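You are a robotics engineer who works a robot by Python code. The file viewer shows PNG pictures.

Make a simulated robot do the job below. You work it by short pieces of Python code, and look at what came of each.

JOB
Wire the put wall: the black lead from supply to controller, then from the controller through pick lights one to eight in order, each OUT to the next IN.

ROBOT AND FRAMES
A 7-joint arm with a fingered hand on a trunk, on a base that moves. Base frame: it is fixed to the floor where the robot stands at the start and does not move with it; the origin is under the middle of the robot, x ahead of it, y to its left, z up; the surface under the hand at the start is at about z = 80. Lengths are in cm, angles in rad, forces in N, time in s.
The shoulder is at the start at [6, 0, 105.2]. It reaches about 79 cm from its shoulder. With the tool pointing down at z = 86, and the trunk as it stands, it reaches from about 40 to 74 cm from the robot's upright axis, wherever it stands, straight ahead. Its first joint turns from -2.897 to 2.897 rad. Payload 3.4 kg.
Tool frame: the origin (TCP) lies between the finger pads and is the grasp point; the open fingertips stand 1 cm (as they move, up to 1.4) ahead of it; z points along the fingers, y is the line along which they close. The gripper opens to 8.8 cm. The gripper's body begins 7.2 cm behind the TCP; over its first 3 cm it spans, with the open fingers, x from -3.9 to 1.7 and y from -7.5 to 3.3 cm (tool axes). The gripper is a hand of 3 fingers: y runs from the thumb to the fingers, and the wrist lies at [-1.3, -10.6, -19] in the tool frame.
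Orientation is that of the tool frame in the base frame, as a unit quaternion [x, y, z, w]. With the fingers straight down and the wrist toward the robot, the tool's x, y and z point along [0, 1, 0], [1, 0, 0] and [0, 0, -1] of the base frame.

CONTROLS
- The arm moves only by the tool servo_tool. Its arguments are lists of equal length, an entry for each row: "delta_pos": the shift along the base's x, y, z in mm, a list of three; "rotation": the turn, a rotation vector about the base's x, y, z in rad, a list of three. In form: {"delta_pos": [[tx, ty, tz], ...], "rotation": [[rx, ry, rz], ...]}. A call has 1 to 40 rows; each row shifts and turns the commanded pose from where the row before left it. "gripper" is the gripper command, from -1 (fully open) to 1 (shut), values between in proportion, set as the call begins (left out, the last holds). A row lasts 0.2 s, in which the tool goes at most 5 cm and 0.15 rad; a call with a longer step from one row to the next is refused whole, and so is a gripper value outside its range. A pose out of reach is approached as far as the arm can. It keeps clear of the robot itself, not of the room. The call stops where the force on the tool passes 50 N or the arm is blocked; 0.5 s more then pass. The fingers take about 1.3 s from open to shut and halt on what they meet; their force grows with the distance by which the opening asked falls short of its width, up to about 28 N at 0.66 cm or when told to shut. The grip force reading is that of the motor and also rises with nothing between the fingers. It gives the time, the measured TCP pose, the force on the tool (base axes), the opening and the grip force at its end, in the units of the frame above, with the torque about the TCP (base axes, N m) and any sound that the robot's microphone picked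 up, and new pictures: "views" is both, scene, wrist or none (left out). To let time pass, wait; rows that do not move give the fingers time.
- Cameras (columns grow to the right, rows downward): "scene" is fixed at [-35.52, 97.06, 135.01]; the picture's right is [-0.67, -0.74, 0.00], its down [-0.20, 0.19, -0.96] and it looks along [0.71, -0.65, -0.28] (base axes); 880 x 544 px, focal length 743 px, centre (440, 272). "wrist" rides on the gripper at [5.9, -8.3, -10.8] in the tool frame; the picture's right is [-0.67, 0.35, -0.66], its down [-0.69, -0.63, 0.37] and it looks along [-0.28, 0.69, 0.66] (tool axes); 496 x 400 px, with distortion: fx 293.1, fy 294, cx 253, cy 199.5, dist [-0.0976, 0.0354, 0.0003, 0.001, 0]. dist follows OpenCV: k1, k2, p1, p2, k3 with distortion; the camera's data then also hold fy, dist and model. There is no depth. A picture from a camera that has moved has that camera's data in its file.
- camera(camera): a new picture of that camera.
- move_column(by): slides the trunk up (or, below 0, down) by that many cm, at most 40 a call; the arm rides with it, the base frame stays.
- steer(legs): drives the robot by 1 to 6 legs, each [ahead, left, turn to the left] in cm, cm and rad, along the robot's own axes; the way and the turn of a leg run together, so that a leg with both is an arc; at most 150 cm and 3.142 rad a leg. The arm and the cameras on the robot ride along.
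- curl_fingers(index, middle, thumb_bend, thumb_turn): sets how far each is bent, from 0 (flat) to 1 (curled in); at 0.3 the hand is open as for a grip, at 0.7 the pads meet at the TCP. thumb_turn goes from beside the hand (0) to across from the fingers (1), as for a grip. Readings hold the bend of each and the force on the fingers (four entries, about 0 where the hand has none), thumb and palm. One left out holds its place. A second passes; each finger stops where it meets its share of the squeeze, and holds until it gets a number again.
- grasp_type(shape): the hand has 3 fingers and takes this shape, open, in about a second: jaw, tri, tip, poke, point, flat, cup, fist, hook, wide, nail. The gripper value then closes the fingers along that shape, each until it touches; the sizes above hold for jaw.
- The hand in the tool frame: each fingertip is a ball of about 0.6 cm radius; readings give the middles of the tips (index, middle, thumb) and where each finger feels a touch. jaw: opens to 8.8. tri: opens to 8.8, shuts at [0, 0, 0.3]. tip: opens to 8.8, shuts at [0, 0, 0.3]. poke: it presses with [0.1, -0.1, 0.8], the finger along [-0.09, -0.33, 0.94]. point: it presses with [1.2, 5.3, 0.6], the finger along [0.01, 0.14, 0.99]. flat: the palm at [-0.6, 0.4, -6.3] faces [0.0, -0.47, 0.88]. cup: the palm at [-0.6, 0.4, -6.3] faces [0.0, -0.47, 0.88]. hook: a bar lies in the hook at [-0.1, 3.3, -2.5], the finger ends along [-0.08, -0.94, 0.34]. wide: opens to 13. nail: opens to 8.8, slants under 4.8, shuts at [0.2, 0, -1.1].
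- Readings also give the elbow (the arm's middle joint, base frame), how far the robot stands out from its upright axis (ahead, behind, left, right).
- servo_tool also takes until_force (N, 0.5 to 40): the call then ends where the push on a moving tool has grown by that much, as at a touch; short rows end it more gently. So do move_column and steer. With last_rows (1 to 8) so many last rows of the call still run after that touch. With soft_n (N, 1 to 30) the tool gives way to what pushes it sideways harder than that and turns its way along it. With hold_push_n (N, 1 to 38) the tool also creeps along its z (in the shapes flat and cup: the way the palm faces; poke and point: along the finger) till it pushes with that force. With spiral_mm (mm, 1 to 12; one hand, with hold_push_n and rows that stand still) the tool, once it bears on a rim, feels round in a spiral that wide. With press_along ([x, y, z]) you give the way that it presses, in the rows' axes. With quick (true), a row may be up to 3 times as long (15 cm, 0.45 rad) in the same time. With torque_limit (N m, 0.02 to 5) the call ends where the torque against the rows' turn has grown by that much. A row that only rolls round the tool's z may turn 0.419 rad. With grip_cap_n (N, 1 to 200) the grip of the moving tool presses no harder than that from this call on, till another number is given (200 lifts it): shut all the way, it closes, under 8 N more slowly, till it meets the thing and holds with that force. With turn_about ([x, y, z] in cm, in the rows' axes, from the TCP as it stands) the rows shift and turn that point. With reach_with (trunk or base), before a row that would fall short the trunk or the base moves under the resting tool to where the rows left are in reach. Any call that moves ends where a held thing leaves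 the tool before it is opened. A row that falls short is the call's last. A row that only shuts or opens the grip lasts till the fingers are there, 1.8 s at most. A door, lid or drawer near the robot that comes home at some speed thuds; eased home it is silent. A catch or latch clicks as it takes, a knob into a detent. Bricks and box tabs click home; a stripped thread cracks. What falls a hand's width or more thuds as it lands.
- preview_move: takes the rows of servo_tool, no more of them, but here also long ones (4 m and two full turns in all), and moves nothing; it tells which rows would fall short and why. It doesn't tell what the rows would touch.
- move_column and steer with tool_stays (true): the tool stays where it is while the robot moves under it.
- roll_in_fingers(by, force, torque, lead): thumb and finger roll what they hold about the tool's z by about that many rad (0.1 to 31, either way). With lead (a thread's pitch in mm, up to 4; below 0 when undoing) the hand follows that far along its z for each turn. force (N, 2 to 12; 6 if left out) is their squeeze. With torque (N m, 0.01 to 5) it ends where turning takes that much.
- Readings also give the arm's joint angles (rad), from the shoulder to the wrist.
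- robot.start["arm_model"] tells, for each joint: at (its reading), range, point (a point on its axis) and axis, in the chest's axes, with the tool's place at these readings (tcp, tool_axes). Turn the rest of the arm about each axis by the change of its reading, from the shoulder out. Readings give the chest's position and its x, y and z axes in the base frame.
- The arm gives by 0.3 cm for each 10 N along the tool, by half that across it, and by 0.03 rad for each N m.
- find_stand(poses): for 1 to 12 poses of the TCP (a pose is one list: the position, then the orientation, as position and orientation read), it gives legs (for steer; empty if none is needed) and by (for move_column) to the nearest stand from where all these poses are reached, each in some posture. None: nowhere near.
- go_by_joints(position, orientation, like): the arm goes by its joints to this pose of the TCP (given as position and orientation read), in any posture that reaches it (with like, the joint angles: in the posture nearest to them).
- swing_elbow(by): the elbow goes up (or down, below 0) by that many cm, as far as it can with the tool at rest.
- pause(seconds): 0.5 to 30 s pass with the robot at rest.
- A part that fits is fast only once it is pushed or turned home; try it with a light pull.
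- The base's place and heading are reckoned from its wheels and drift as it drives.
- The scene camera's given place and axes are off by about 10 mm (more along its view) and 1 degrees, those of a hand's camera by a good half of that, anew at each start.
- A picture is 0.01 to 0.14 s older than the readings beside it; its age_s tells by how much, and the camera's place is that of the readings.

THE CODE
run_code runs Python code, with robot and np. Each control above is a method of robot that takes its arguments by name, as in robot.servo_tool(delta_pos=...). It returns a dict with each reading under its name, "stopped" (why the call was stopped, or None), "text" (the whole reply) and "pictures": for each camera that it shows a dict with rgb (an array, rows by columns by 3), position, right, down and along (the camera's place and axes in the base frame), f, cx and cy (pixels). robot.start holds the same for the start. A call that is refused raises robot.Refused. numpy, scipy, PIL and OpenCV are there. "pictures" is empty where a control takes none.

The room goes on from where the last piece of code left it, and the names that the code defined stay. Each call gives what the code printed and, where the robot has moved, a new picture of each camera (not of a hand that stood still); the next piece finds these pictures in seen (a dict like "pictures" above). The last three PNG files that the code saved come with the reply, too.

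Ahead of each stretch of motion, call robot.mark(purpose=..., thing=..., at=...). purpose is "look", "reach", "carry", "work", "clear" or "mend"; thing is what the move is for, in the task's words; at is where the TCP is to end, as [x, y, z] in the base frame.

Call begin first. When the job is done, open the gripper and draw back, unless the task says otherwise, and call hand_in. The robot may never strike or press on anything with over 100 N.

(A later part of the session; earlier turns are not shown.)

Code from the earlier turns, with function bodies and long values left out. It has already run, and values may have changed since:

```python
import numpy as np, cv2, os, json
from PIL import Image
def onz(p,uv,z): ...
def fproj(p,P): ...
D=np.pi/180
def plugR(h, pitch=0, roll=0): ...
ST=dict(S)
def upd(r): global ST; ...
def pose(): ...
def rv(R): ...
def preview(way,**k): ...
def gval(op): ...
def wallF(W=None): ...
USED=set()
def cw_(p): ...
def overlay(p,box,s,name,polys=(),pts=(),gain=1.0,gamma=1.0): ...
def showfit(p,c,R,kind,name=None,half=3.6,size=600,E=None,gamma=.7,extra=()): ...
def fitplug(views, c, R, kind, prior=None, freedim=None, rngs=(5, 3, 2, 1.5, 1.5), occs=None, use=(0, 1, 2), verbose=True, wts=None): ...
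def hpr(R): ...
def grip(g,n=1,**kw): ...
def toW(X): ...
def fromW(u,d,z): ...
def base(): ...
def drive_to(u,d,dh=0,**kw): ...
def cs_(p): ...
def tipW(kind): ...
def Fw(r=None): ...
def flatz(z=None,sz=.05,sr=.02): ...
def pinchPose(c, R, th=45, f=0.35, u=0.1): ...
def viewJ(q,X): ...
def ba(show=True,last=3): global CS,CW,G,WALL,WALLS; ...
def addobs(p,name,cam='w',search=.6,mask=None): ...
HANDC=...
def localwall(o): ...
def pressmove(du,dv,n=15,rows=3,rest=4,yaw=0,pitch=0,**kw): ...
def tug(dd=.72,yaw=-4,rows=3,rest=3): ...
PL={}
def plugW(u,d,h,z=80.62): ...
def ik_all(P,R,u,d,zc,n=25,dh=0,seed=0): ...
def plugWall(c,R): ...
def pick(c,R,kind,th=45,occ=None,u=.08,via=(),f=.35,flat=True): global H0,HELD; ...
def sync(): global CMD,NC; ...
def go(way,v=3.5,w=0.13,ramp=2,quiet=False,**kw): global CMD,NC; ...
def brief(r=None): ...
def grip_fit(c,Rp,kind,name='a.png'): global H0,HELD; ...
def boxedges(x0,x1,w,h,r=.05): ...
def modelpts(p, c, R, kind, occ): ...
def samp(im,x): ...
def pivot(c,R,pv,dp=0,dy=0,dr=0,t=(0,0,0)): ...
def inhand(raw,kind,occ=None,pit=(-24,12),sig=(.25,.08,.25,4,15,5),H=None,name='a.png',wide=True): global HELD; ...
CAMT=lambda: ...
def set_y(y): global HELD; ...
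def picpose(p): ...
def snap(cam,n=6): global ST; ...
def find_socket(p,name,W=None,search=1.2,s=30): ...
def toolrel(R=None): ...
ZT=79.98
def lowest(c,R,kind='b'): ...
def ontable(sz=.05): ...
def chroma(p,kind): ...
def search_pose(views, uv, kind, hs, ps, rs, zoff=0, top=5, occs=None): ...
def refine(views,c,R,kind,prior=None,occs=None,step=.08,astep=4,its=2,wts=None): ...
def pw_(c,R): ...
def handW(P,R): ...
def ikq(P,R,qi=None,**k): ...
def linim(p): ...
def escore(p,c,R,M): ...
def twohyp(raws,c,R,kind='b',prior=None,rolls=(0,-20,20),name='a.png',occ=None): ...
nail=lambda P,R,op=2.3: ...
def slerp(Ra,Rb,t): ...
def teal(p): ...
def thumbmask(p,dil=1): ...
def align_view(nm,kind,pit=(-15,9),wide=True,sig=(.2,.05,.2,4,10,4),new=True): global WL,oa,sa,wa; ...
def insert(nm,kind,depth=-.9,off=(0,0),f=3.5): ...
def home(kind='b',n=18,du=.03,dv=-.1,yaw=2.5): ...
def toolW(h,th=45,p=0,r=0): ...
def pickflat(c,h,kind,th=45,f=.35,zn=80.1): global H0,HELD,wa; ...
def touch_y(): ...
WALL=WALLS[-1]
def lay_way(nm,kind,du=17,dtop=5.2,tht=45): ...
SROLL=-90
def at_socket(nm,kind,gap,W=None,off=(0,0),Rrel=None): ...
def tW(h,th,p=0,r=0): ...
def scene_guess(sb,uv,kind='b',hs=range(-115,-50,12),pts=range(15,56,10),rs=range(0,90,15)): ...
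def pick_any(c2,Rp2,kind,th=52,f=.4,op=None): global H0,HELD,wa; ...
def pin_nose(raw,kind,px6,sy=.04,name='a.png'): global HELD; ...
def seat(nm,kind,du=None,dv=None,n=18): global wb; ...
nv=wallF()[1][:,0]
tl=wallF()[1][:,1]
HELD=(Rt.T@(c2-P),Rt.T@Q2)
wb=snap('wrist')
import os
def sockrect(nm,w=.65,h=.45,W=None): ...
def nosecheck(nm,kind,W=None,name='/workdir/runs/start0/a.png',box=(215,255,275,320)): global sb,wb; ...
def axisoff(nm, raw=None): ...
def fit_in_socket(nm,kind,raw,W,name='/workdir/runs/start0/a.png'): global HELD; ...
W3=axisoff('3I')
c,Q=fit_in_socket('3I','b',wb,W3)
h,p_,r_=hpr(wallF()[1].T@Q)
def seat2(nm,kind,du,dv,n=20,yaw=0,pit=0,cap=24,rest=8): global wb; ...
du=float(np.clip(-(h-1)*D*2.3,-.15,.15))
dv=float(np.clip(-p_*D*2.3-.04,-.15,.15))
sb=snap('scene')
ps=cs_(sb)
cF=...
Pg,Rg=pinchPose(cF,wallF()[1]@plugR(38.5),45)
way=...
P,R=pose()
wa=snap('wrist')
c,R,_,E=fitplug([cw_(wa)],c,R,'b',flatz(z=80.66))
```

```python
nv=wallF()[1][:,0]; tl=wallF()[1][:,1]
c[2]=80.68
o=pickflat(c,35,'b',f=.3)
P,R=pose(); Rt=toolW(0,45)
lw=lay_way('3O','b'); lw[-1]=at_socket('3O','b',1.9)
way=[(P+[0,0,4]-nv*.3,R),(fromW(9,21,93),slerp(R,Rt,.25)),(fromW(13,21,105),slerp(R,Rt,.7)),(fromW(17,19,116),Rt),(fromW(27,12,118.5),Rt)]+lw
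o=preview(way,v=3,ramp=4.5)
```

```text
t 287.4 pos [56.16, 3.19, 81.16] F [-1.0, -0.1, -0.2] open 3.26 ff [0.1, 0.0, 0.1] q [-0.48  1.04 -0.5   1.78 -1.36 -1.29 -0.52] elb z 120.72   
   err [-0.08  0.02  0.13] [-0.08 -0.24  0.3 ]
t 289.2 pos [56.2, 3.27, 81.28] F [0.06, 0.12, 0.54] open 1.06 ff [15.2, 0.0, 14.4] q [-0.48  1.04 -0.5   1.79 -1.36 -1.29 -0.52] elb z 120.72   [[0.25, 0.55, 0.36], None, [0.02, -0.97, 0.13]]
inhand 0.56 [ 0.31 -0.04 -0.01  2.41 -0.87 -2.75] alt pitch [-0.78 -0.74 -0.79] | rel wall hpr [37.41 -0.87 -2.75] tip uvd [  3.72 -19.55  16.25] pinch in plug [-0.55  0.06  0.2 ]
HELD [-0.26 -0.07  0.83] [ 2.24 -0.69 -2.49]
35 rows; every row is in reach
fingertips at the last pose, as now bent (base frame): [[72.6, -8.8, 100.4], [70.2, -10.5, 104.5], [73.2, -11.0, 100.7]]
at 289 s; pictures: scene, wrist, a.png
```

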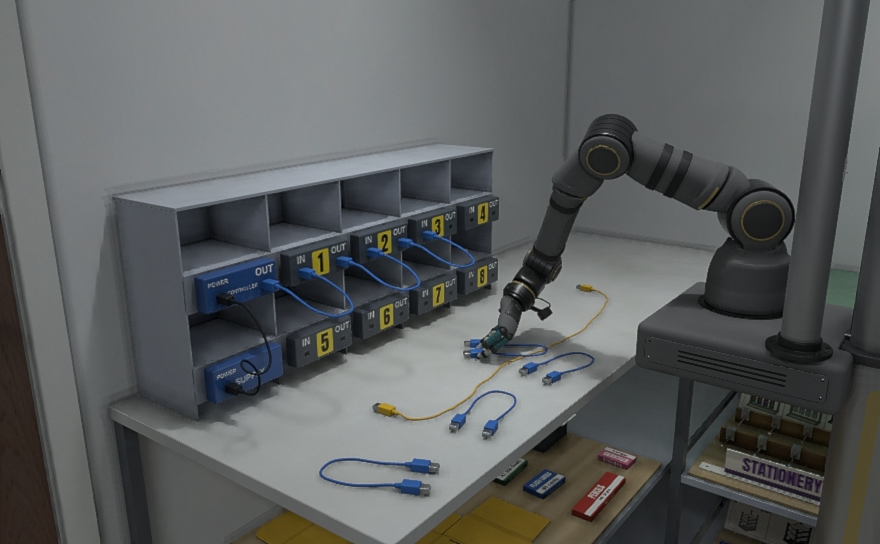

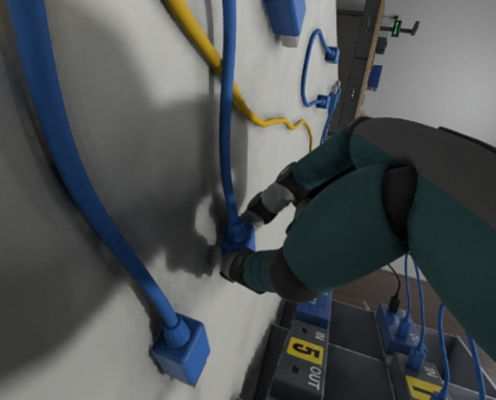

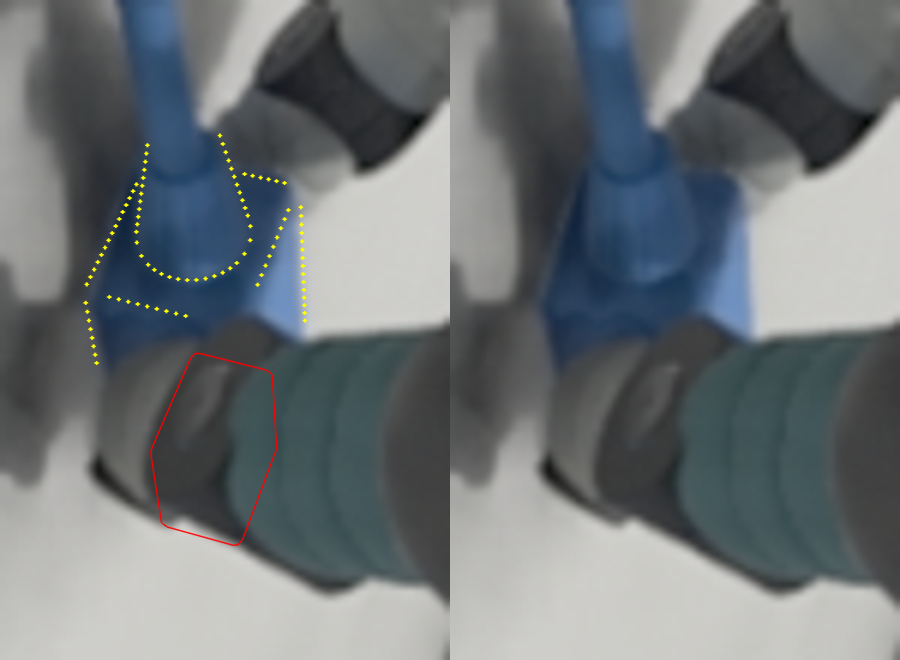

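```python
robot.mark(purpose='carry',thing='blue lead, plug to 3 OUT',at=lw[-1][0].tolist())
o=go(way,v=3,ramp=4.5)
print(touch_y())
if touch_y() is not None:
    set_y(touch_y())
    wa=snap('wrist'); sa=snap('scene'); oa=addobs(wa,'w3O',search=1.0,mask=HANDC); ba(last=1); WL=localwall(oa)
    align_view('3O','b',new=False,sig=(.25,.05,.2,3,10,4))
```

```text
t 296.6 pos [72.62, -9.61, 100.8] F [0.8, -0.4, 0.2] open 0.85 ff [14.7, 0.0, 14.6] q [-0.36  0.73 -0.76  1.6  -1.45 -1.14  0.21] elb z 128.04   [[0.12, 0.61, 0.28], None, [0.0, -1.02, 0.11]]
   err [-0.16 -0.09  0.12] [-0.01 -0.05 -0.13]
-0.20500000000000002
w3O 3O 5O 6I 7I 7O 5bl 5br 6tl 6tr 6bl 6br 7tl 7tr 7bl 7br
CW [0.   0.71 0.35] [-0.2   0.42 -0.2 ] WALL [ 73.5   12.13 100.28] 11.07
  w3O 15 mean [-0.58 -0.53] chi 1.25
local shift u,v,d [ 0.04  0.05 -0.03]
inhand 0.62 [ 0.03 -0.01  0.02 -5.07 -5.8   2.31] alt pitch [-1.67 -4.9  -5.36] | rel wall hpr [-5.24 -5.88  2.33] tip uvd [21.51  0.37  1.82] pinch in plug [-0.4   0.02  0.13]
at 297 s; pictures: scene, wrist, a.png
```

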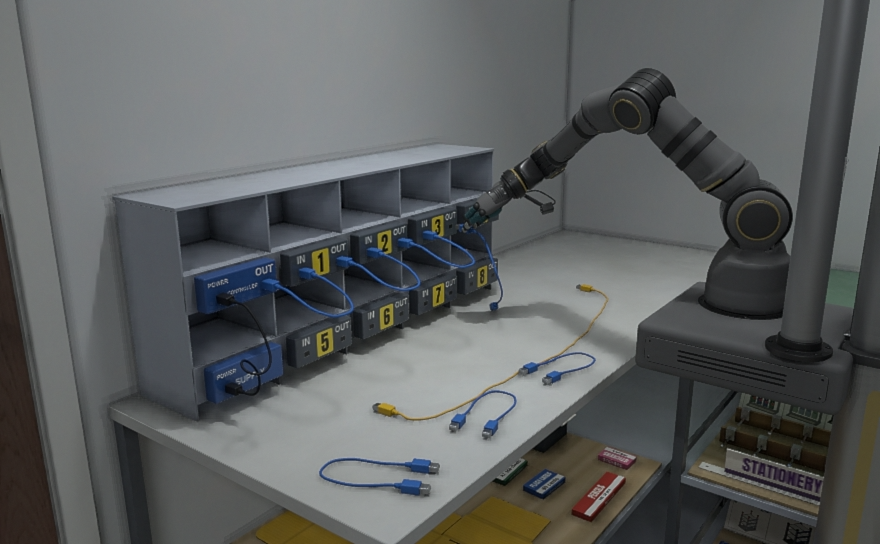

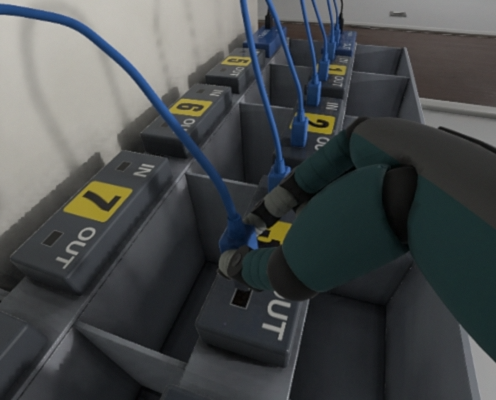

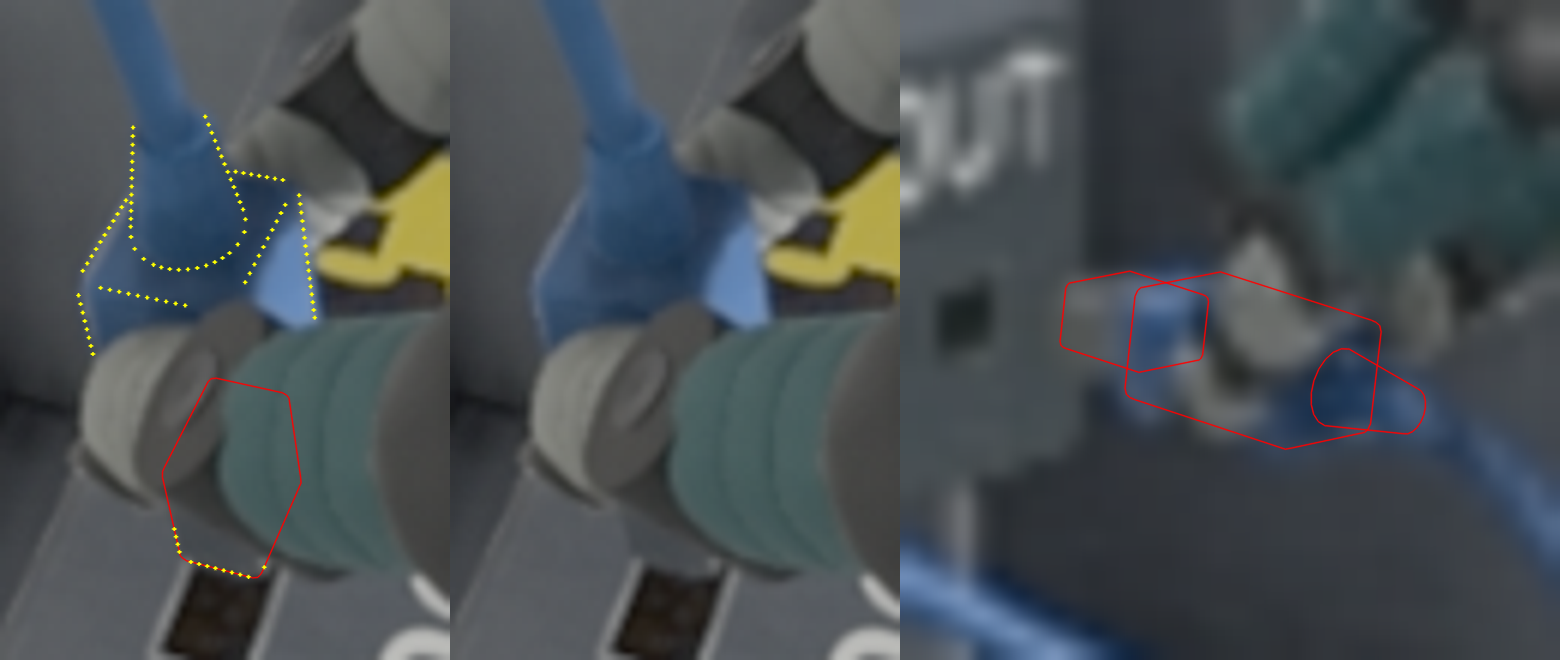

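```python
o=insert('3O','b',off=(.03,0)); nosecheck('3O','b')
```

```text
t 298.9 pos [75.07, -9.36, 100.58] F [1.6, 0.3, 0.7] open 0.86 ff [14.6, 0.1, 14.4] q [-0.27  0.88 -0.76  1.3  -1.58 -1.25  0.42] elb z 125.15 STOP stopped in row 7: the force on the tool changed by as much as was aske  [[0.11, 0.52, 0.29], None, [0.08, -0.98, 0.22]]
   err [-0.45 -0.12 -0.11] [ 0.17 -0.05  0.08]
tip [21.6  -0.06 -0.47] F [ 0.01  0.7  -1.63]
tip [21.48 -0.03 -0.48] hpr [ 0.02 -0.18  0.07]
at 299 s; pictures: scene, wrist, a.png
```

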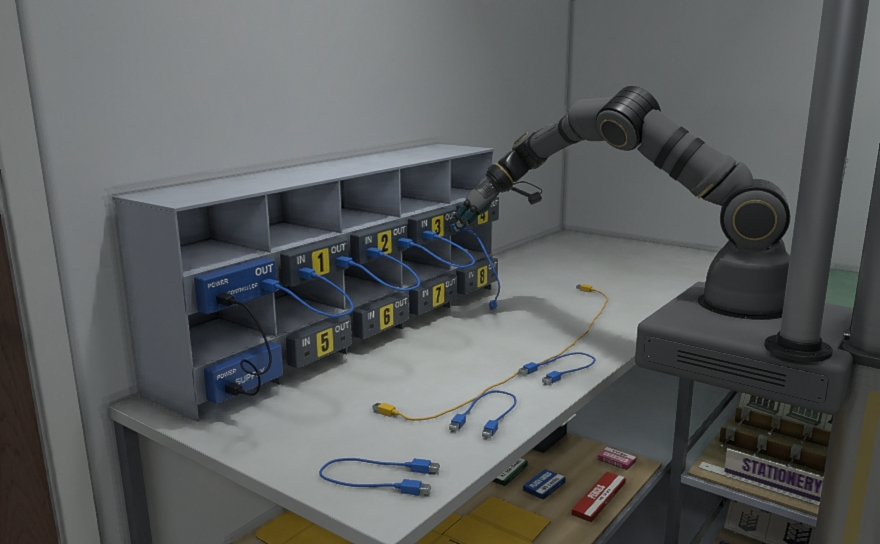

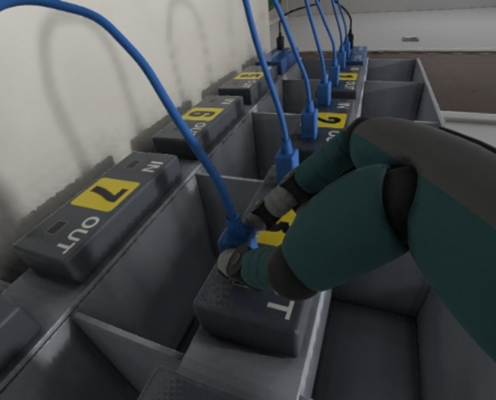

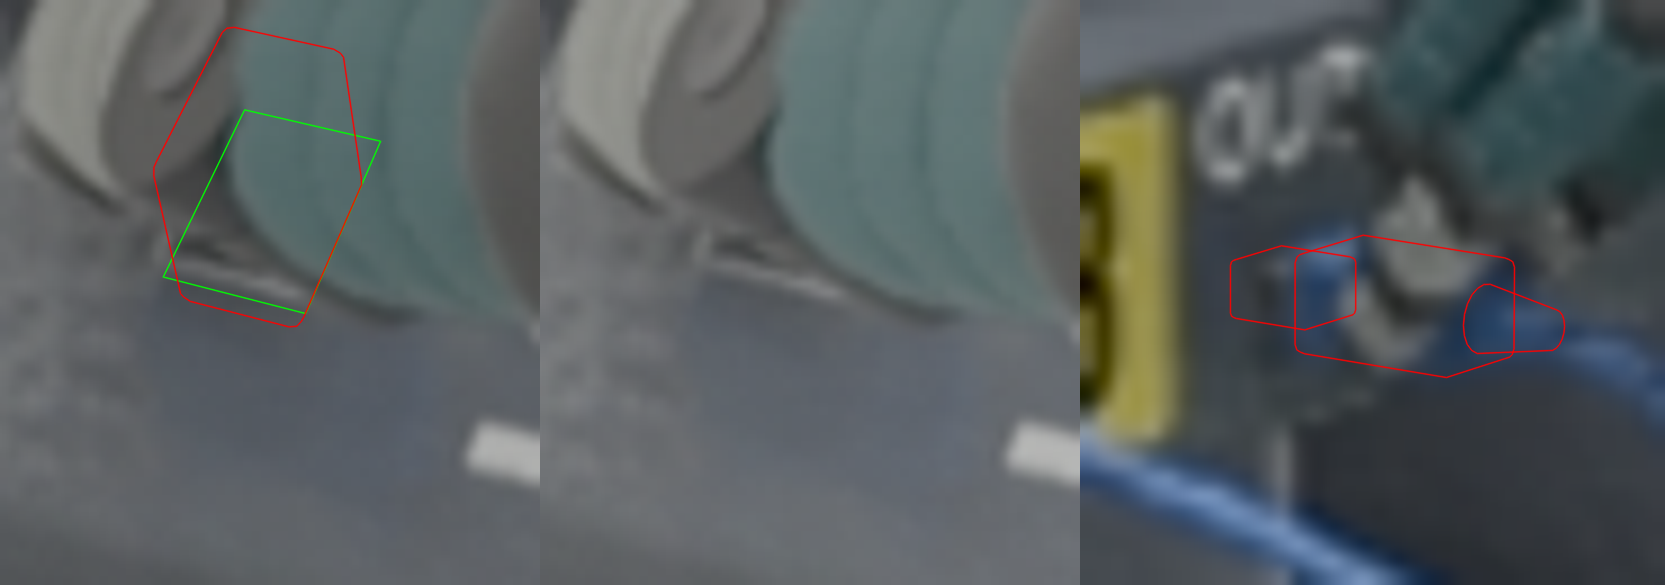

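```python
def autoseat(nm,kind,n=20,cap=24):
    W3=axisoff(nm); c,Q=fit_in_socket(nm,kind,wb,W3); h,p_,r_=hpr(wallF()[1].T@Q)
    du=float(np.clip(-(h-1)*D*2.3,-.15,.15)); dv=float(np.clip(-p_*D*2.3-.04,-.15,.15)); print('du,dv',du,dv)
    return seat2(nm,kind,du,dv,n,yaw=1,cap=cap)
ok=autoseat('3O','b')
sb=snap('scene'); overlay(sb,(460,260,530,330),9,'/workdir/runs/start0/b.png',gamma=.7)
```

```text
tmp 5O 6I 7I 7O 5bl 5br 6tl 6tr 6bl 6br 7tl 7tr 7bl 7br
local shift u,v,d [-0.05  0.02  0.03]
pinch mid u,v,d [0.04 0.03 2.44] mid [ 0.1  -0.23  0.26]
0.600 hpr [3.15 0.23 1.02] depth 0.33
0.537 hpr [ 0.38 -1.36  3.46] depth 0.52
0.529 hpr [ 3.73  0.25 -0.46] depth 0.47
du,dv -0.08625816752931133 -0.04908329196122417
t 301.7 pos [76.01, -9.18, 100.78] F [-14.0, -2.67, 0.02] open 0.79 ff [24.8, 0.0, 24.8] q [-0.22  0.94 -0.74  1.18 -1.58 -1.28  0.47] elb z 123.67  HEARD snap [[0.02, 0.59, 0.3], None, [0.26, -0.89, 0.19]]
tip [21.47  0.16 -1.24] F [-0.07  0.02 14.25] end 17.16158946938092
t 302.9 pos [75.75, -9.19, 100.64] F [3.43, 0.0, 0.7] open 0.71 ff [22.5, 0.0, 23.4] q [-0.25  0.9  -0.75  1.24 -1.58 -1.26  0.44] elb z 124.34   [[0.09, 0.65, 0.28], None, [0.17, -0.97, 0.21]]
pull [ 0.66  0.7  -3.37]
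at 303 s; pictures: scene, wrist, a.png, b.png
```

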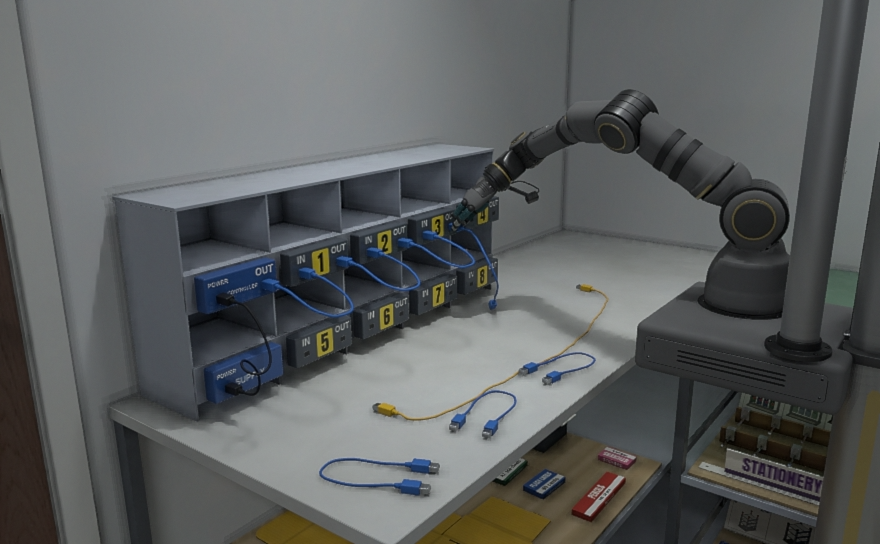

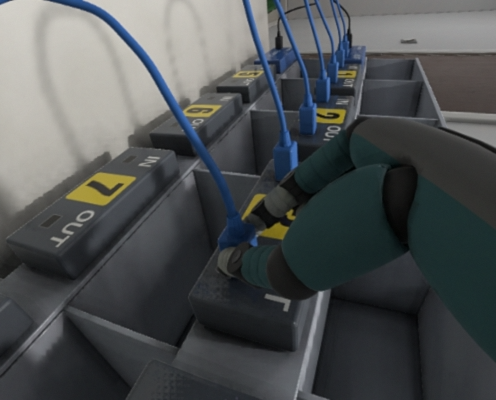

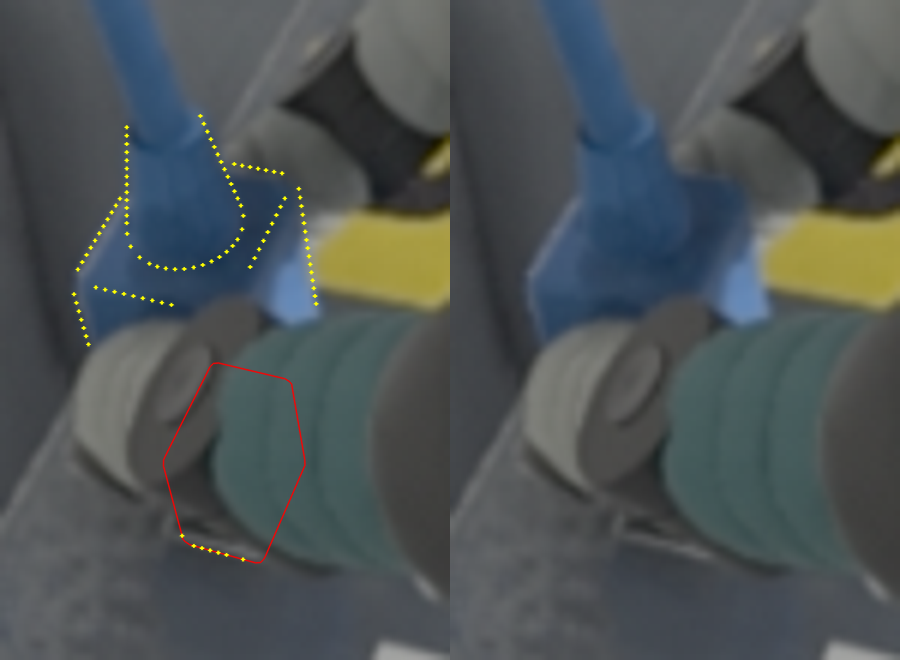

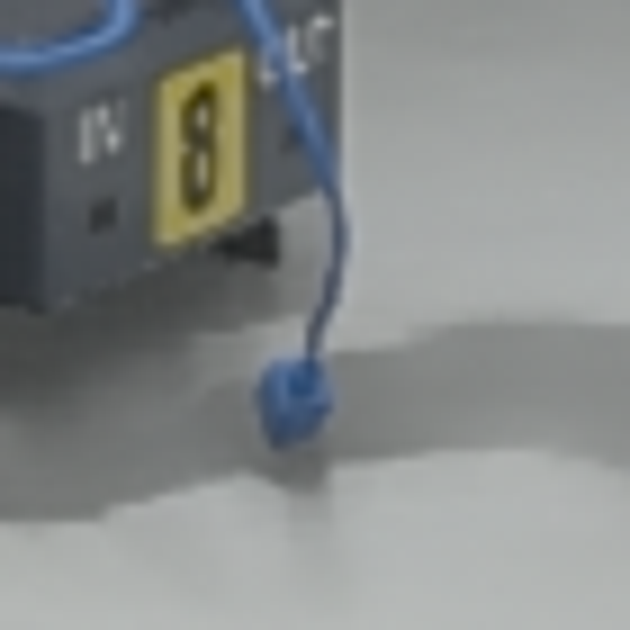

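```python
out=scene_guess(sb,(492.3,304.3),hs=range(-80,0,10),pts=range(20,61,10),rs=range(0,180,15))
os.replace('a.png','/workdir/runs/start0/a.png'); Image.open('/workdir/runs/start0/a.png').save('/workdir/runs/start0/c.png')
```

```text
0.9 uvd [29.66  5.48] z 81.50 hpr [-37.77  23.63  82.78]
0.84 uvd [29.39  5.82] z 81.68 hpr [-48.04  25.68  94.62]
0.83 uvd [28.78  6.37] z 81.87 hpr [-47.37  35.46  86.28]
0.82 uvd [28.55  6.47] z 81.90 hpr [-45.33  38.41  91.59]
at 303 s; pictures: a.png, c.png
```

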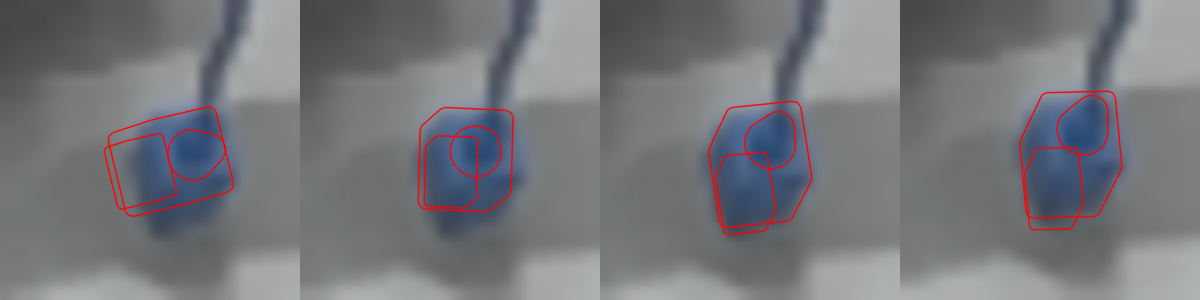

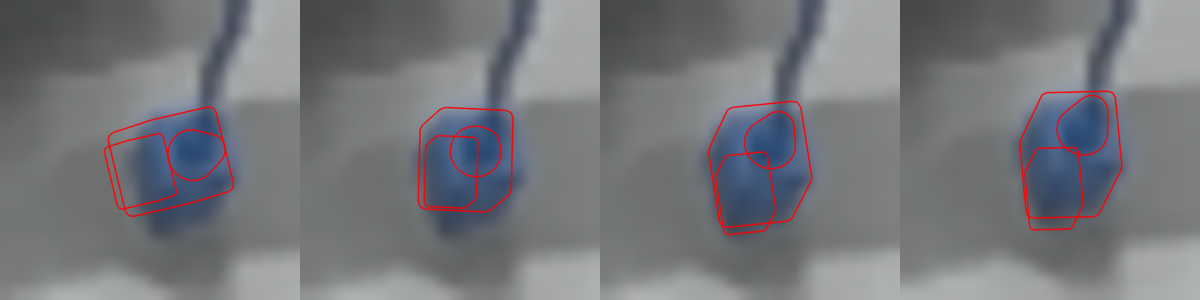

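```python
cg=fromW(28.6,6.4,81.9); Rp=wallF()[1]@plugR(-45,38,45); Pg,Rg=pinchPose(cg,Rp,45,f=.4,u=0); handW(Pg,Rg); print('nail',nail(Pg,Rg))
P,R=pose(); Ph=Pg-Rg[:,2]*3.4+Rg[:,1]*(-.6)
way=[(P-R[:,2]*3.2,R),(fromW(27,11,102),slerp(R,Rg,.2)),(fromW(31.5,12.5,93),slerp(R,Rg,.75)),(Ph,Rg)]
for w in way: handW(*w)
o=preview(way+[(Pg,Rg)],v=3,ramp=2.5)
```

```text
{'index': [27.9, 4.8, 83.4], 'thumb': [28.8, 8.5, 80.9], 'knuckle': [28.9, 7.5, 89.1], 'palm': [31.2, 12.4, 87.9], 'flange': [33.3, 18.7, 89.9], 'wrist': [35.1, 25.1, 92.2], 'cam': [26.8, 22.1, 86.8], 'thumbbase': [30.0, 12.6, 83.2]}
nail 80.10458389173043
{'index': [19.2, 3.8, 102.9], 'thumb': [23.8, 3.5, 102.9], 'knuckle': [18.8, 7.8, 107.9], 'palm': [23.8, 7.9, 110.0], 'flange': [28.5, 10.8, 114.4], 'wrist': [32.9, 14.0, 118.7], 'cam': [31.8, 14.9, 108.5], 'thumbbase': [26.3, 6.1, 106.2]}
{'index': [24.8, 10.5, 102.2], 'thumb': [29.2, 11.2, 101.3], 'knuckle': [24.4, 14.1, 107.4], 'palm': [29.6, 15.3, 108.6], 'flange': [34.3, 18.9, 112.3], 'wrist': [38.7, 22.9, 116.0], 'cam': [35.6, 23.9, 106.2], 'thumbbase': [31.7, 14.1, 104.3]}
{'index': [30.3, 10.8, 93.9], 'thumb': [32.7, 13.9, 91.6], 'knuckle': [30.7, 13.7, 99.6], 'palm': [34.4, 17.7, 98.8], 'flange': [37.7, 23.4, 101.1], 'wrist': [40.6, 29.3, 103.5], 'cam': [33.2, 28.1, 96.5], 'thumbbase': [34.4, 17.8, 93.9]}
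{'index': [28.7, 7.1, 85.9], 'thumb': [29.5, 10.8, 83.4], 'knuckle': [29.6, 9.8, 91.5], 'palm': [31.9, 14.7, 90.4], 'flange': [34.0, 21.0, 92.4], 'wrist': [35.8, 27.4, 94.7], 'cam': [27.5, 24.4, 89.3], 'thumbbase': [30.7, 14.9, 85.7]}
17 rows; every row is in reach
fingertips at the last pose, as now bent (base frame): [[72.9, -16.6, 82.6], [69.9, -19.1, 86.4], [71.2, -17.4, 81.6]]
at 303 s; pictures: scene, wrist
```

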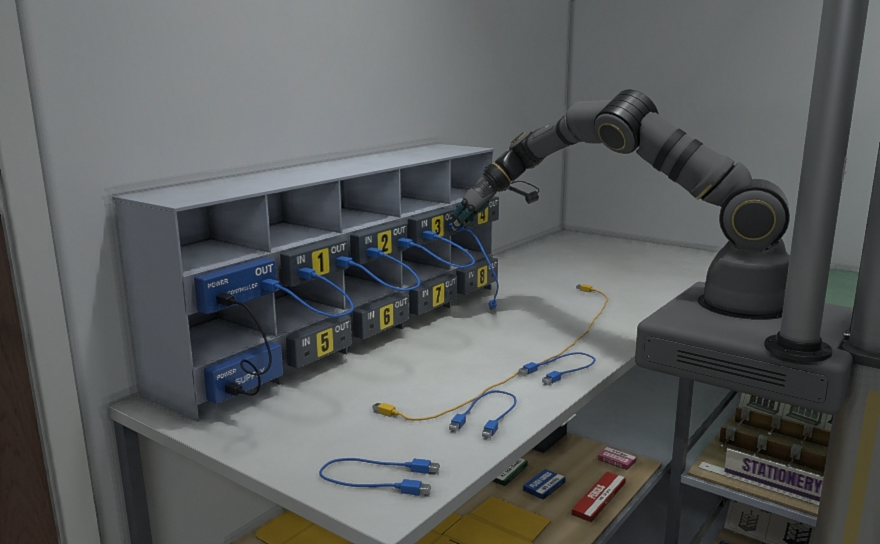

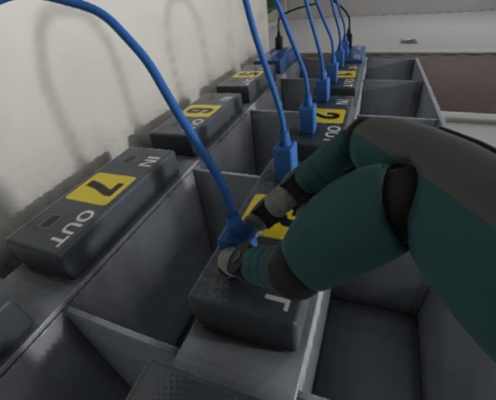

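```python
robot.mark(purpose='clear',thing='plug in 3 OUT',at=way[0][0].tolist())
grip(gval(3.3),grip_cap_n=15); sync()
P,R=pose(); Ph=Pg+Rp[:,2]*2.6-Rg[:,2]*1.4; handW(Ph,Rg)
way=[(P-R[:,2]*3.2,R),(fromW(27.5,11,102.5),slerp(R,Rg,.2)),(fromW(32.5,12,93),slerp(R,Rg,.75)),(Ph,Rg)]
robot.mark(purpose='reach',thing='free plug of the lead in 3 OUT',at=Pg.tolist())
o=go(way,v=3,ramp=2.5)
wa=snap('wrist'); sa=snap('scene')
p=cw_(wa); print(fproj(p,cg)); u=fproj(p,cg)
overlay(wa,(u[0]-45,u[1]-50,u[0]+45,u[1]+45),7,'/workdir/runs/start0/b.png',gamma=.7)
```

```text
t 304.4 pos [75.62, -9.12, 100.59] F [1.22, 0.07, 0.42] open 3.36 ff [0.0, 0.1, 0.0] q [-0.25  0.9  -0.75  1.25 -1.58 -1.26  0.44] elb z 124.58   
{'index': [30.3, 6.0, 86.1], 'thumb': [31.2, 9.7, 83.5], 'knuckle': [31.3, 8.8, 91.7], 'palm': [33.5, 13.6, 90.5], 'flange': [35.6, 20.0, 92.5], 'wrist': [37.4, 26.3, 94.8], 'cam': [29.2, 23.4, 89.4], 'thumbbase': [32.4, 13.9, 85.8]}
t 308.1 pos [71.38, -19.63, 85.08] F [-0.2, -0.5, -0.1] open 3.41 ff [0.0, 0.0, 0.0] q [ 0.    1.02 -0.43  1.81 -0.65 -1.14  0.58] elb z 121.3   
   err [-0.15 -0.01  0.06] [-0.12  0.37 -0.22]
[186.89 238.13]
at 308 s; pictures: scene, wrist, b.png
```

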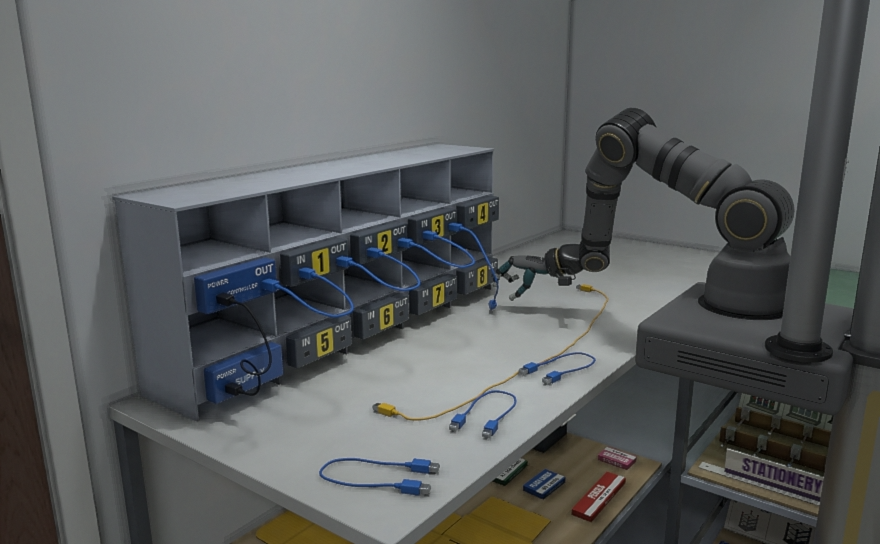

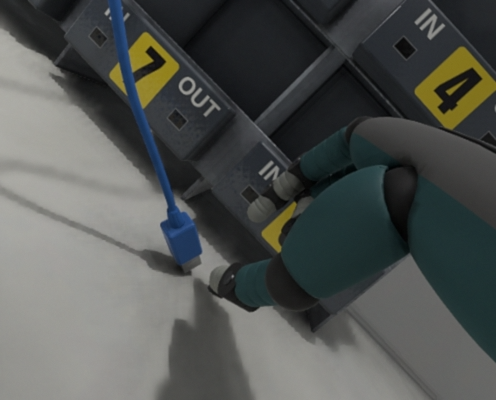

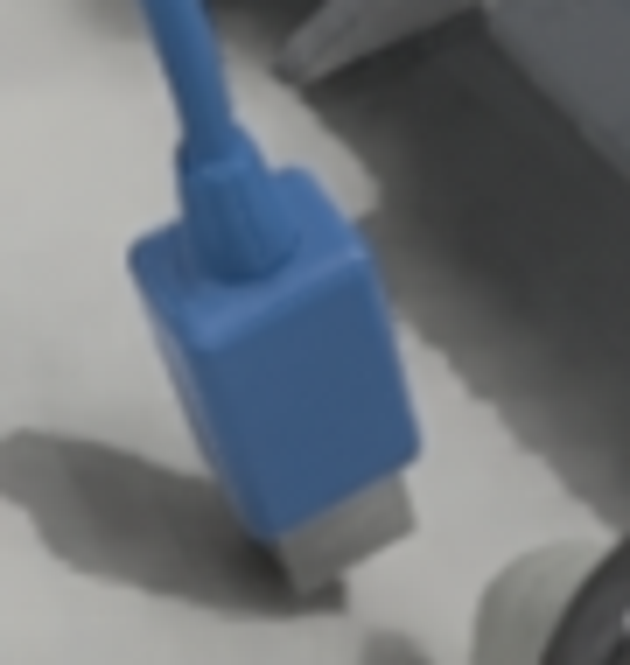

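```python
c0=cg+ (onz(cw_(wa),np.array([182.,238.]),81.9)-cg); print(toW(c0))
outs=twohyp([wa,sa],c0,wallF()[1]@plugR(-42,38,78),prior=ontable(.15),rolls=(0,-12,12),name='/workdir/runs/start0/a.png')
```

```text
[28.42  6.84 81.9 ]
0 [np.float64(0.806), np.float64(0.805), np.float64(0.803)] uvd [28.39  6.62] z 81.77 hpr [-46.1   35.56  79.24] low 79.86
90 [np.float64(0.704), np.float64(0.703), np.float64(0.613)] uvd [28.36  6.6 ] z 81.80 hpr [-44.09  35.89 157.12] low 79.93
at 308 s; pictures: a.png
```

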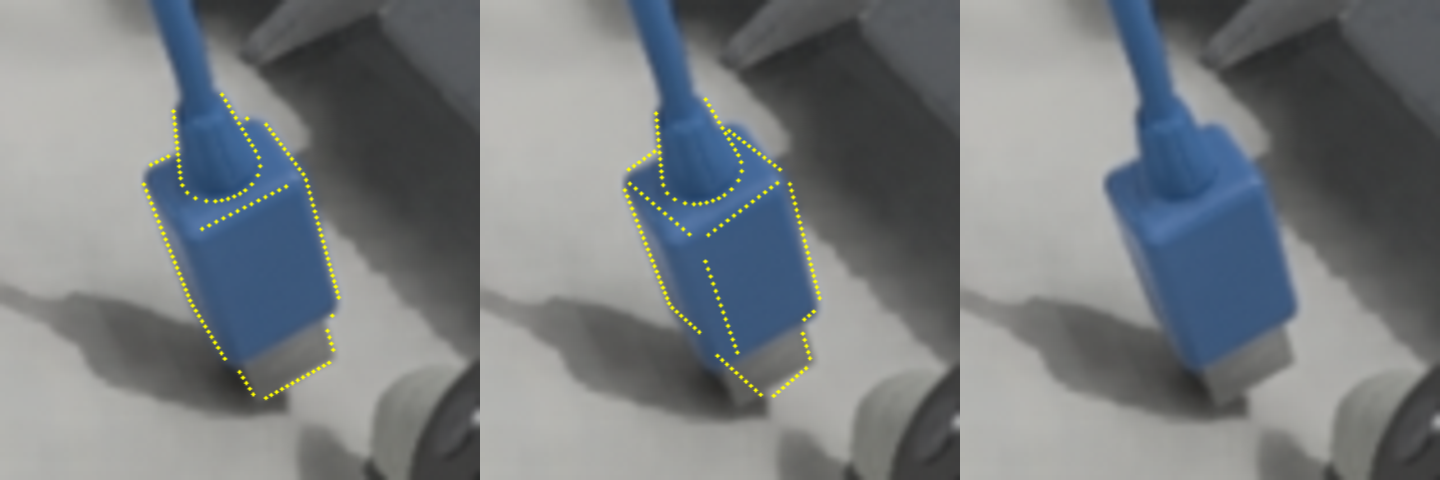

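```python
s,c2,R2=outs[0]; v=cw_(wa)['position']-c2; v/=np.linalg.norm(v); c2=c2+v*.12
Rp=R2@plugR(0,0,-90); print(SROLL,pw_(c2,Rp))
Pg,Rg=pinchPose(c2,Rp,52,f=.35,u=0); handW(Pg,Rg); print(nail(Pg,Rg))
for x in (-3.9,1.7):
    print([toW(Pg+Rg@np.array([x,y,-8])).round(1).tolist() for y in (-7.5,3.3)])
print('middle', toW(Pg+Rg@np.array([-1.5,4.5,-3])), toW(Pg+Rg@np.array([-2.4,5.5,-4])))
P,R=pose(); Ph=Pg+Rp[:,2]*1.6-Rg[:,2]*1.6
way=[(P+[0,0,1.2],slerp(R,Rg,.4)),(Ph,Rg)]; handW(Ph,Rg)
Hs=(Rg.T@(c2-Pg),Rg.T@Rp); Hk=HELD; HELD=Hs
Pf,Rf=at_socket('4I','s',1.9); handW(Pf,Rf)
way2=[(Pg+[0,0,3.5]-nv*1.5,Rg),(fromW(30.5,11.5,91),slerp(Rg,Rf,.35)),(fromW(30.5,10.5,98),slerp(Rg,Rf,.8)),(Pf-nv*1.5,Rf),(Pf,Rf)]
for w in way2: handW(*w)
o=preview(way+[(Pg,Rg)]+way2,v=3,ramp=1.5)
```

```text
-90 uvd [28.4   6.73] z 81.82 hpr [-46.1   35.56 -10.76]
{'index': [26.4, 5.5, 81.7], 'thumb': [29.9, 8.4, 82.4], 'knuckle': [24.1, 5.8, 87.6], 'palm': [27.9, 8.4, 90.5], 'flange': [29.9, 11.6, 96.4], 'wrist': [31.4, 14.9, 102.3], 'cam': [28.8, 18.8, 93.2], 'thumbbase': [30.4, 10.3, 86.8]}
80.8794128066369
[[33.8, 9.7, 92.1], [25.6, 2.8, 90.5]]
[[30.5, 13.9, 90.6], [22.3, 7.1, 89.0]]
middle [24.69  3.32 84.9 ] [24.17  2.12 85.94]
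{'index': [26.4, 4.8, 84.5], 'thumb': [29.9, 7.7, 85.2], 'knuckle': [24.1, 5.1, 90.4], 'palm': [27.9, 7.7, 93.3], 'flange': [29.8, 10.9, 99.2], 'wrist': [31.4, 14.2, 105.1], 'cam': [28.7, 18.1, 96.0], 'thumbbase': [30.4, 9.7, 89.6]}
{'index': [29.5, 4.7, 98.0], 'thumb': [29.5, 4.7, 102.6], 'knuckle': [25.6, 9.7, 97.3], 'palm': [23.6, 10.6, 102.3], 'flange': [20.0, 14.7, 106.7], 'wrist': [16.6, 19.1, 110.9], 'cam': [26.7, 17.5, 109.9], 'thumbbase': [26.8, 8.1, 104.9]}
{'index': [26.4, 7.0, 85.2], 'thumb': [29.9, 9.9, 85.9], 'knuckle': [24.1, 7.3, 91.1], 'palm': [27.9, 9.9, 94.0], 'flange': [29.9, 13.1, 99.9], 'wrist': [31.4, 16.4, 105.8], 'cam': [28.8, 20.3, 96.7], 'thumbbase': [30.4, 11.8, 90.3]}
{'index': [29.0, 10.7, 89.5], 'thumb': [32.4, 12.2, 92.1], 'knuckle': [24.3, 12.2, 93.4], 'palm': [26.8, 13.6, 98.1], 'flange': [26.6, 16.3, 104.5], 'wrist': [26.0, 19.3, 110.8], 'cam': [29.8, 23.1, 102.0], 'thumbbase': [31.3, 14.2, 96.4]}
{'index': [30.0, 10.2, 95.7], 'thumb': [31.4, 10.4, 100.1], 'knuckle': [25.2, 14.2, 96.3], 'palm': [24.6, 14.9, 101.7], 'flange': [21.7, 18.4, 107.1], 'wrist': [18.7, 22.1, 112.2], 'cam': [28.2, 22.6, 108.2], 'thumbbase': [28.9, 13.3, 103.2]}
{'index': [29.5, 6.2, 98.0], 'thumb': [29.5, 6.2, 102.6], 'knuckle': [25.6, 11.2, 97.3], 'palm': [23.6, 12.1, 102.3], 'flange': [20.0, 16.2, 106.7], 'wrist': [16.6, 20.6, 110.9], 'cam': [26.7, 19.0, 109.9], 'thumbbase': [26.8, 9.6, 104.9]}
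{'index': [29.5, 4.7, 98.0], 'thumb': [29.5, 4.7, 102.6], 'knuckle': [25.6, 9.7, 97.3], 'palm': [23.6, 10.6, 102.3], 'flange': [20.0, 14.7, 106.7], 'wrist': [16.6, 19.1, 110.9], 'cam': [26.7, 17.5, 109.9], 'thumbbase': [26.8, 8.1, 104.9]}
27 rows; every row is in reach
fingertips at the last pose, as now bent (base frame): [[74.6, -17.8, 98.4], [71.1, -15.2, 100.9], [74.6, -17.8, 102.9]]
at 308 s; pictures: scene, wrist
```

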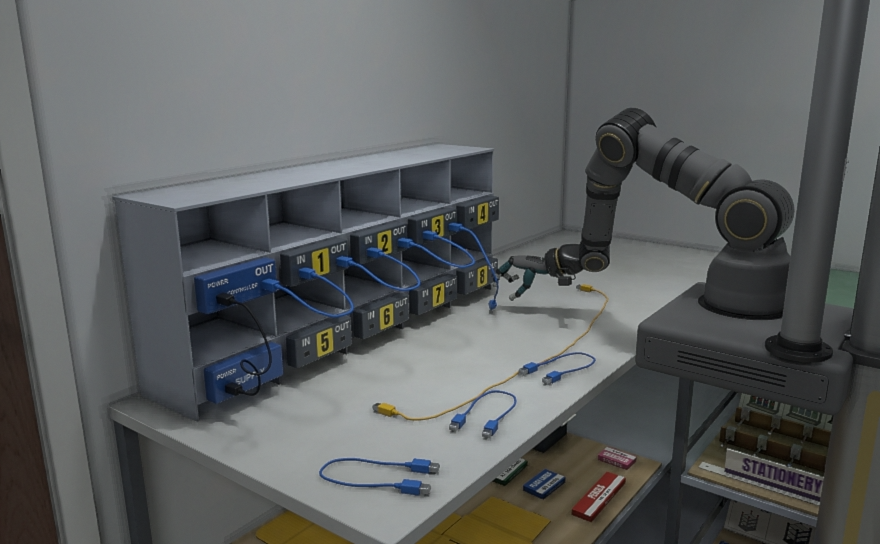

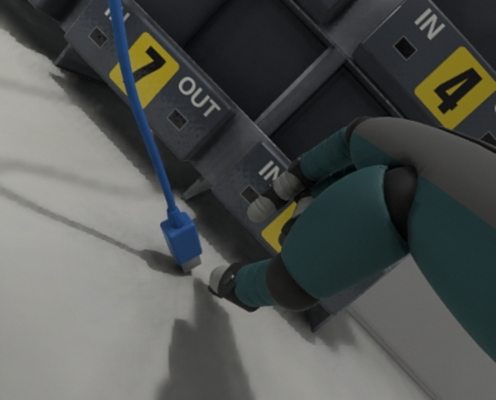

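```python
def cordtri(pw,pts,ps,spts):
    sp=np.array(spts,float); t=np.linspace(0,len(sp)-1,200); sp=np.c_[np.interp(t,range(len(sp)),sp[:,0]),np.interp(t,range(len(sp)),sp[:,1])]; out=[]
    for u in pts:
        X0=pw['position']; r=onz(pw,np.array(u,float),X0[2]-1)-X0; r/=np.linalg.norm(r)
        if r@pw['along']<0: r=-r
        X=X0+np.linspace(5,30,500)[:,None]*r; e=np.linalg.norm(fproj(ps,X)[:,None]-sp[None],axis=2).min(1); out.append(X[e.argmin()]); print(toW(out[-1]),e.min().round(2))
    return np.array(out)
Xc=cordtri(cw_(wa),[(172,208),(160,170),(146,133),(133,97),(123,55),(115,3)],cs_(sa),[(494.5,300),(496,293),(498,286),(497,280),(490,262),(482,243),(473,232),(462,228)])
print((Xc-Pg)@Rg)
```

```text
[27.06  8.12 83.23] 1.42
[25.59  9.04 84.47] 0.08
[24.33  9.96 85.47] 0.11
[23.27 10.73 86.32] 0.03
[22.34 11.49 87.31] 0.03
[21.48 12.29 88.46] 0.1
[[ 1.24 -0.08 -1.29]
 [ 2.47  0.27 -3.01]
 [ 3.65  0.49 -4.43]
 [ 4.62  0.67 -5.63]
 [ 5.47  0.75 -6.93]
 [ 6.28  0.72 -8.36]]
at 308 s; pictures: none, as the robot has not moved
```

```python
HELD=Hk
w1=wa
o=go([(P+[0,0,1.0]+(Ph-P)*.4,slerp(R,Rg,.45)),(Ph,Rg)],v=2,w=.13,ramp=2)
wa=snap('wrist')
V=[cw_(wa),cw_(w1)]
c3,R3,_,E=fitplug(V,c2,R2,'b',ontable(.15),rngs=(5,3,2,1.5,1.5),wts=[1,.7]); print(pw_(c3,R3),lowest(c3,R3))
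c4,R4,_,E4=fitplug(V[:1],c3,R3,'b',ontable(.1),rngs=(2,1.5,1.5)); print(pw_(c4,R4),lowest(c4,R4))
showfit(V[0],c4,R4,'b','/workdir/runs/start0/a.png',E=E4[0])
```

```text
t 310.6 pos [72.76, -16.7, 85.1] F [0.1, 0.4, 0.8] open 3.41 ff [0.1, 0.1, 0.0] q [-0.3   1.06 -0.73  1.41 -1.66 -0.81  1.09] elb z 120.84   
   err [ 0.05 -0.05 -0.02] [ 0.07  0.01 -0.14]
plug [ 72.87 -16.97  81.56] h,p,r [-35.02  35.91  78.55] n [78, 102] med [np.float64(0.41), np.float64(0.39)] sd [0.01 0.01 0.01] [0.71 0.29 0.18] 
uvd [28.43  6.21] z 81.56 hpr [-46.08  35.91  78.55] 79.63804918680675
plug [ 72.63 -16.99  81.85] h,p,r [-28.7   39.48  84.03] n [81] med [np.float64(0.24)] sd [0.06 0.02 0.08] [1.2  0.53 0.35] 
uvd [28.41  6.44] z 81.85 hpr [-39.77  39.48  84.03] 79.84569260051686
at 311 s; pictures: scene, wrist, a.png
```

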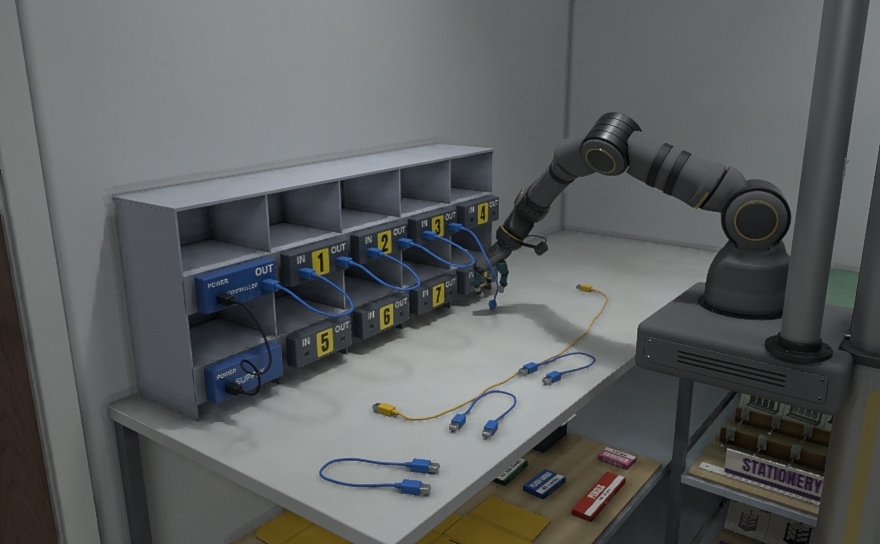

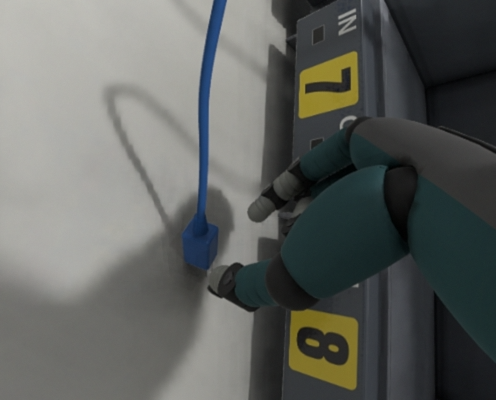

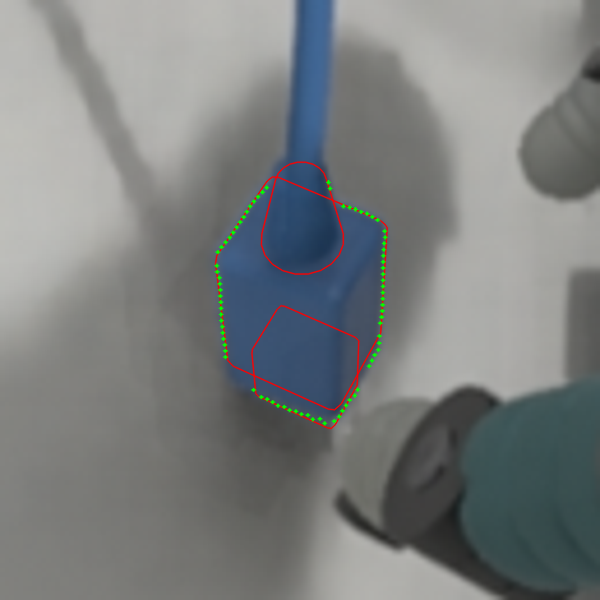

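```python
pr=lambda c,R:np.r_[(lowest(c,R)-ZT+.1)/.12,rv(R@R2.T)/(1*D)]
s,c4,R4=refine(V[:1],c3+[0,0,.2],R2,'b',pr,step=.05,astep=1); print(s,pw_(c4,R4),lowest(c4,R4))
Rp=R4@plugR(0,0,-90)
ok=pick_any(c4,Rp,'s',th=52,f=.35,op=3.0); print(ok)
```

```text
0.5456269413311374 uvd [28.47  6.35] z 81.72 hpr [-46.21  36.47  79.47] 79.78168950738738
t 312.3 pos [72.53, -16.85, 82.15] F [0.4, -0.4, -0.3] open 2.9 ff [0.0, 0.0, 0.0] q [-0.27  1.13 -0.69  1.38 -1.62 -0.79  1.05] elb z 119.11   
   err [ 0.08 -0.06 -0.08] [0.06 0.16 0.08]
t 314.1 pos [72.52, -16.85, 82.16] F [-0.14, -0.08, 0.06] open 0.7 ff [14.7, 0.0, 14.7] q [-0.27  1.12 -0.69  1.38 -1.62 -0.79  1.05] elb z 119.11   [[-0.01, 0.65, 0.3], None, [0.02, -0.8, 0.27]]
inhand 0.65 [-0.22  0.05  0.03 -2.63 -2.51 -2.13] alt pitch [-2.17 -2.04 -2.02] | rel wall hpr [-48.76  33.5  -14.18] tip uvd [ 29.9  -19.75   5.1 ] pinch in plug [-0.13 -0.04 -0.06]
HELD [-0.13 -0.04  0.37] [-2.63  4.37 -2.25]
True
at 314 s; pictures: scene, wrist, a.png
```

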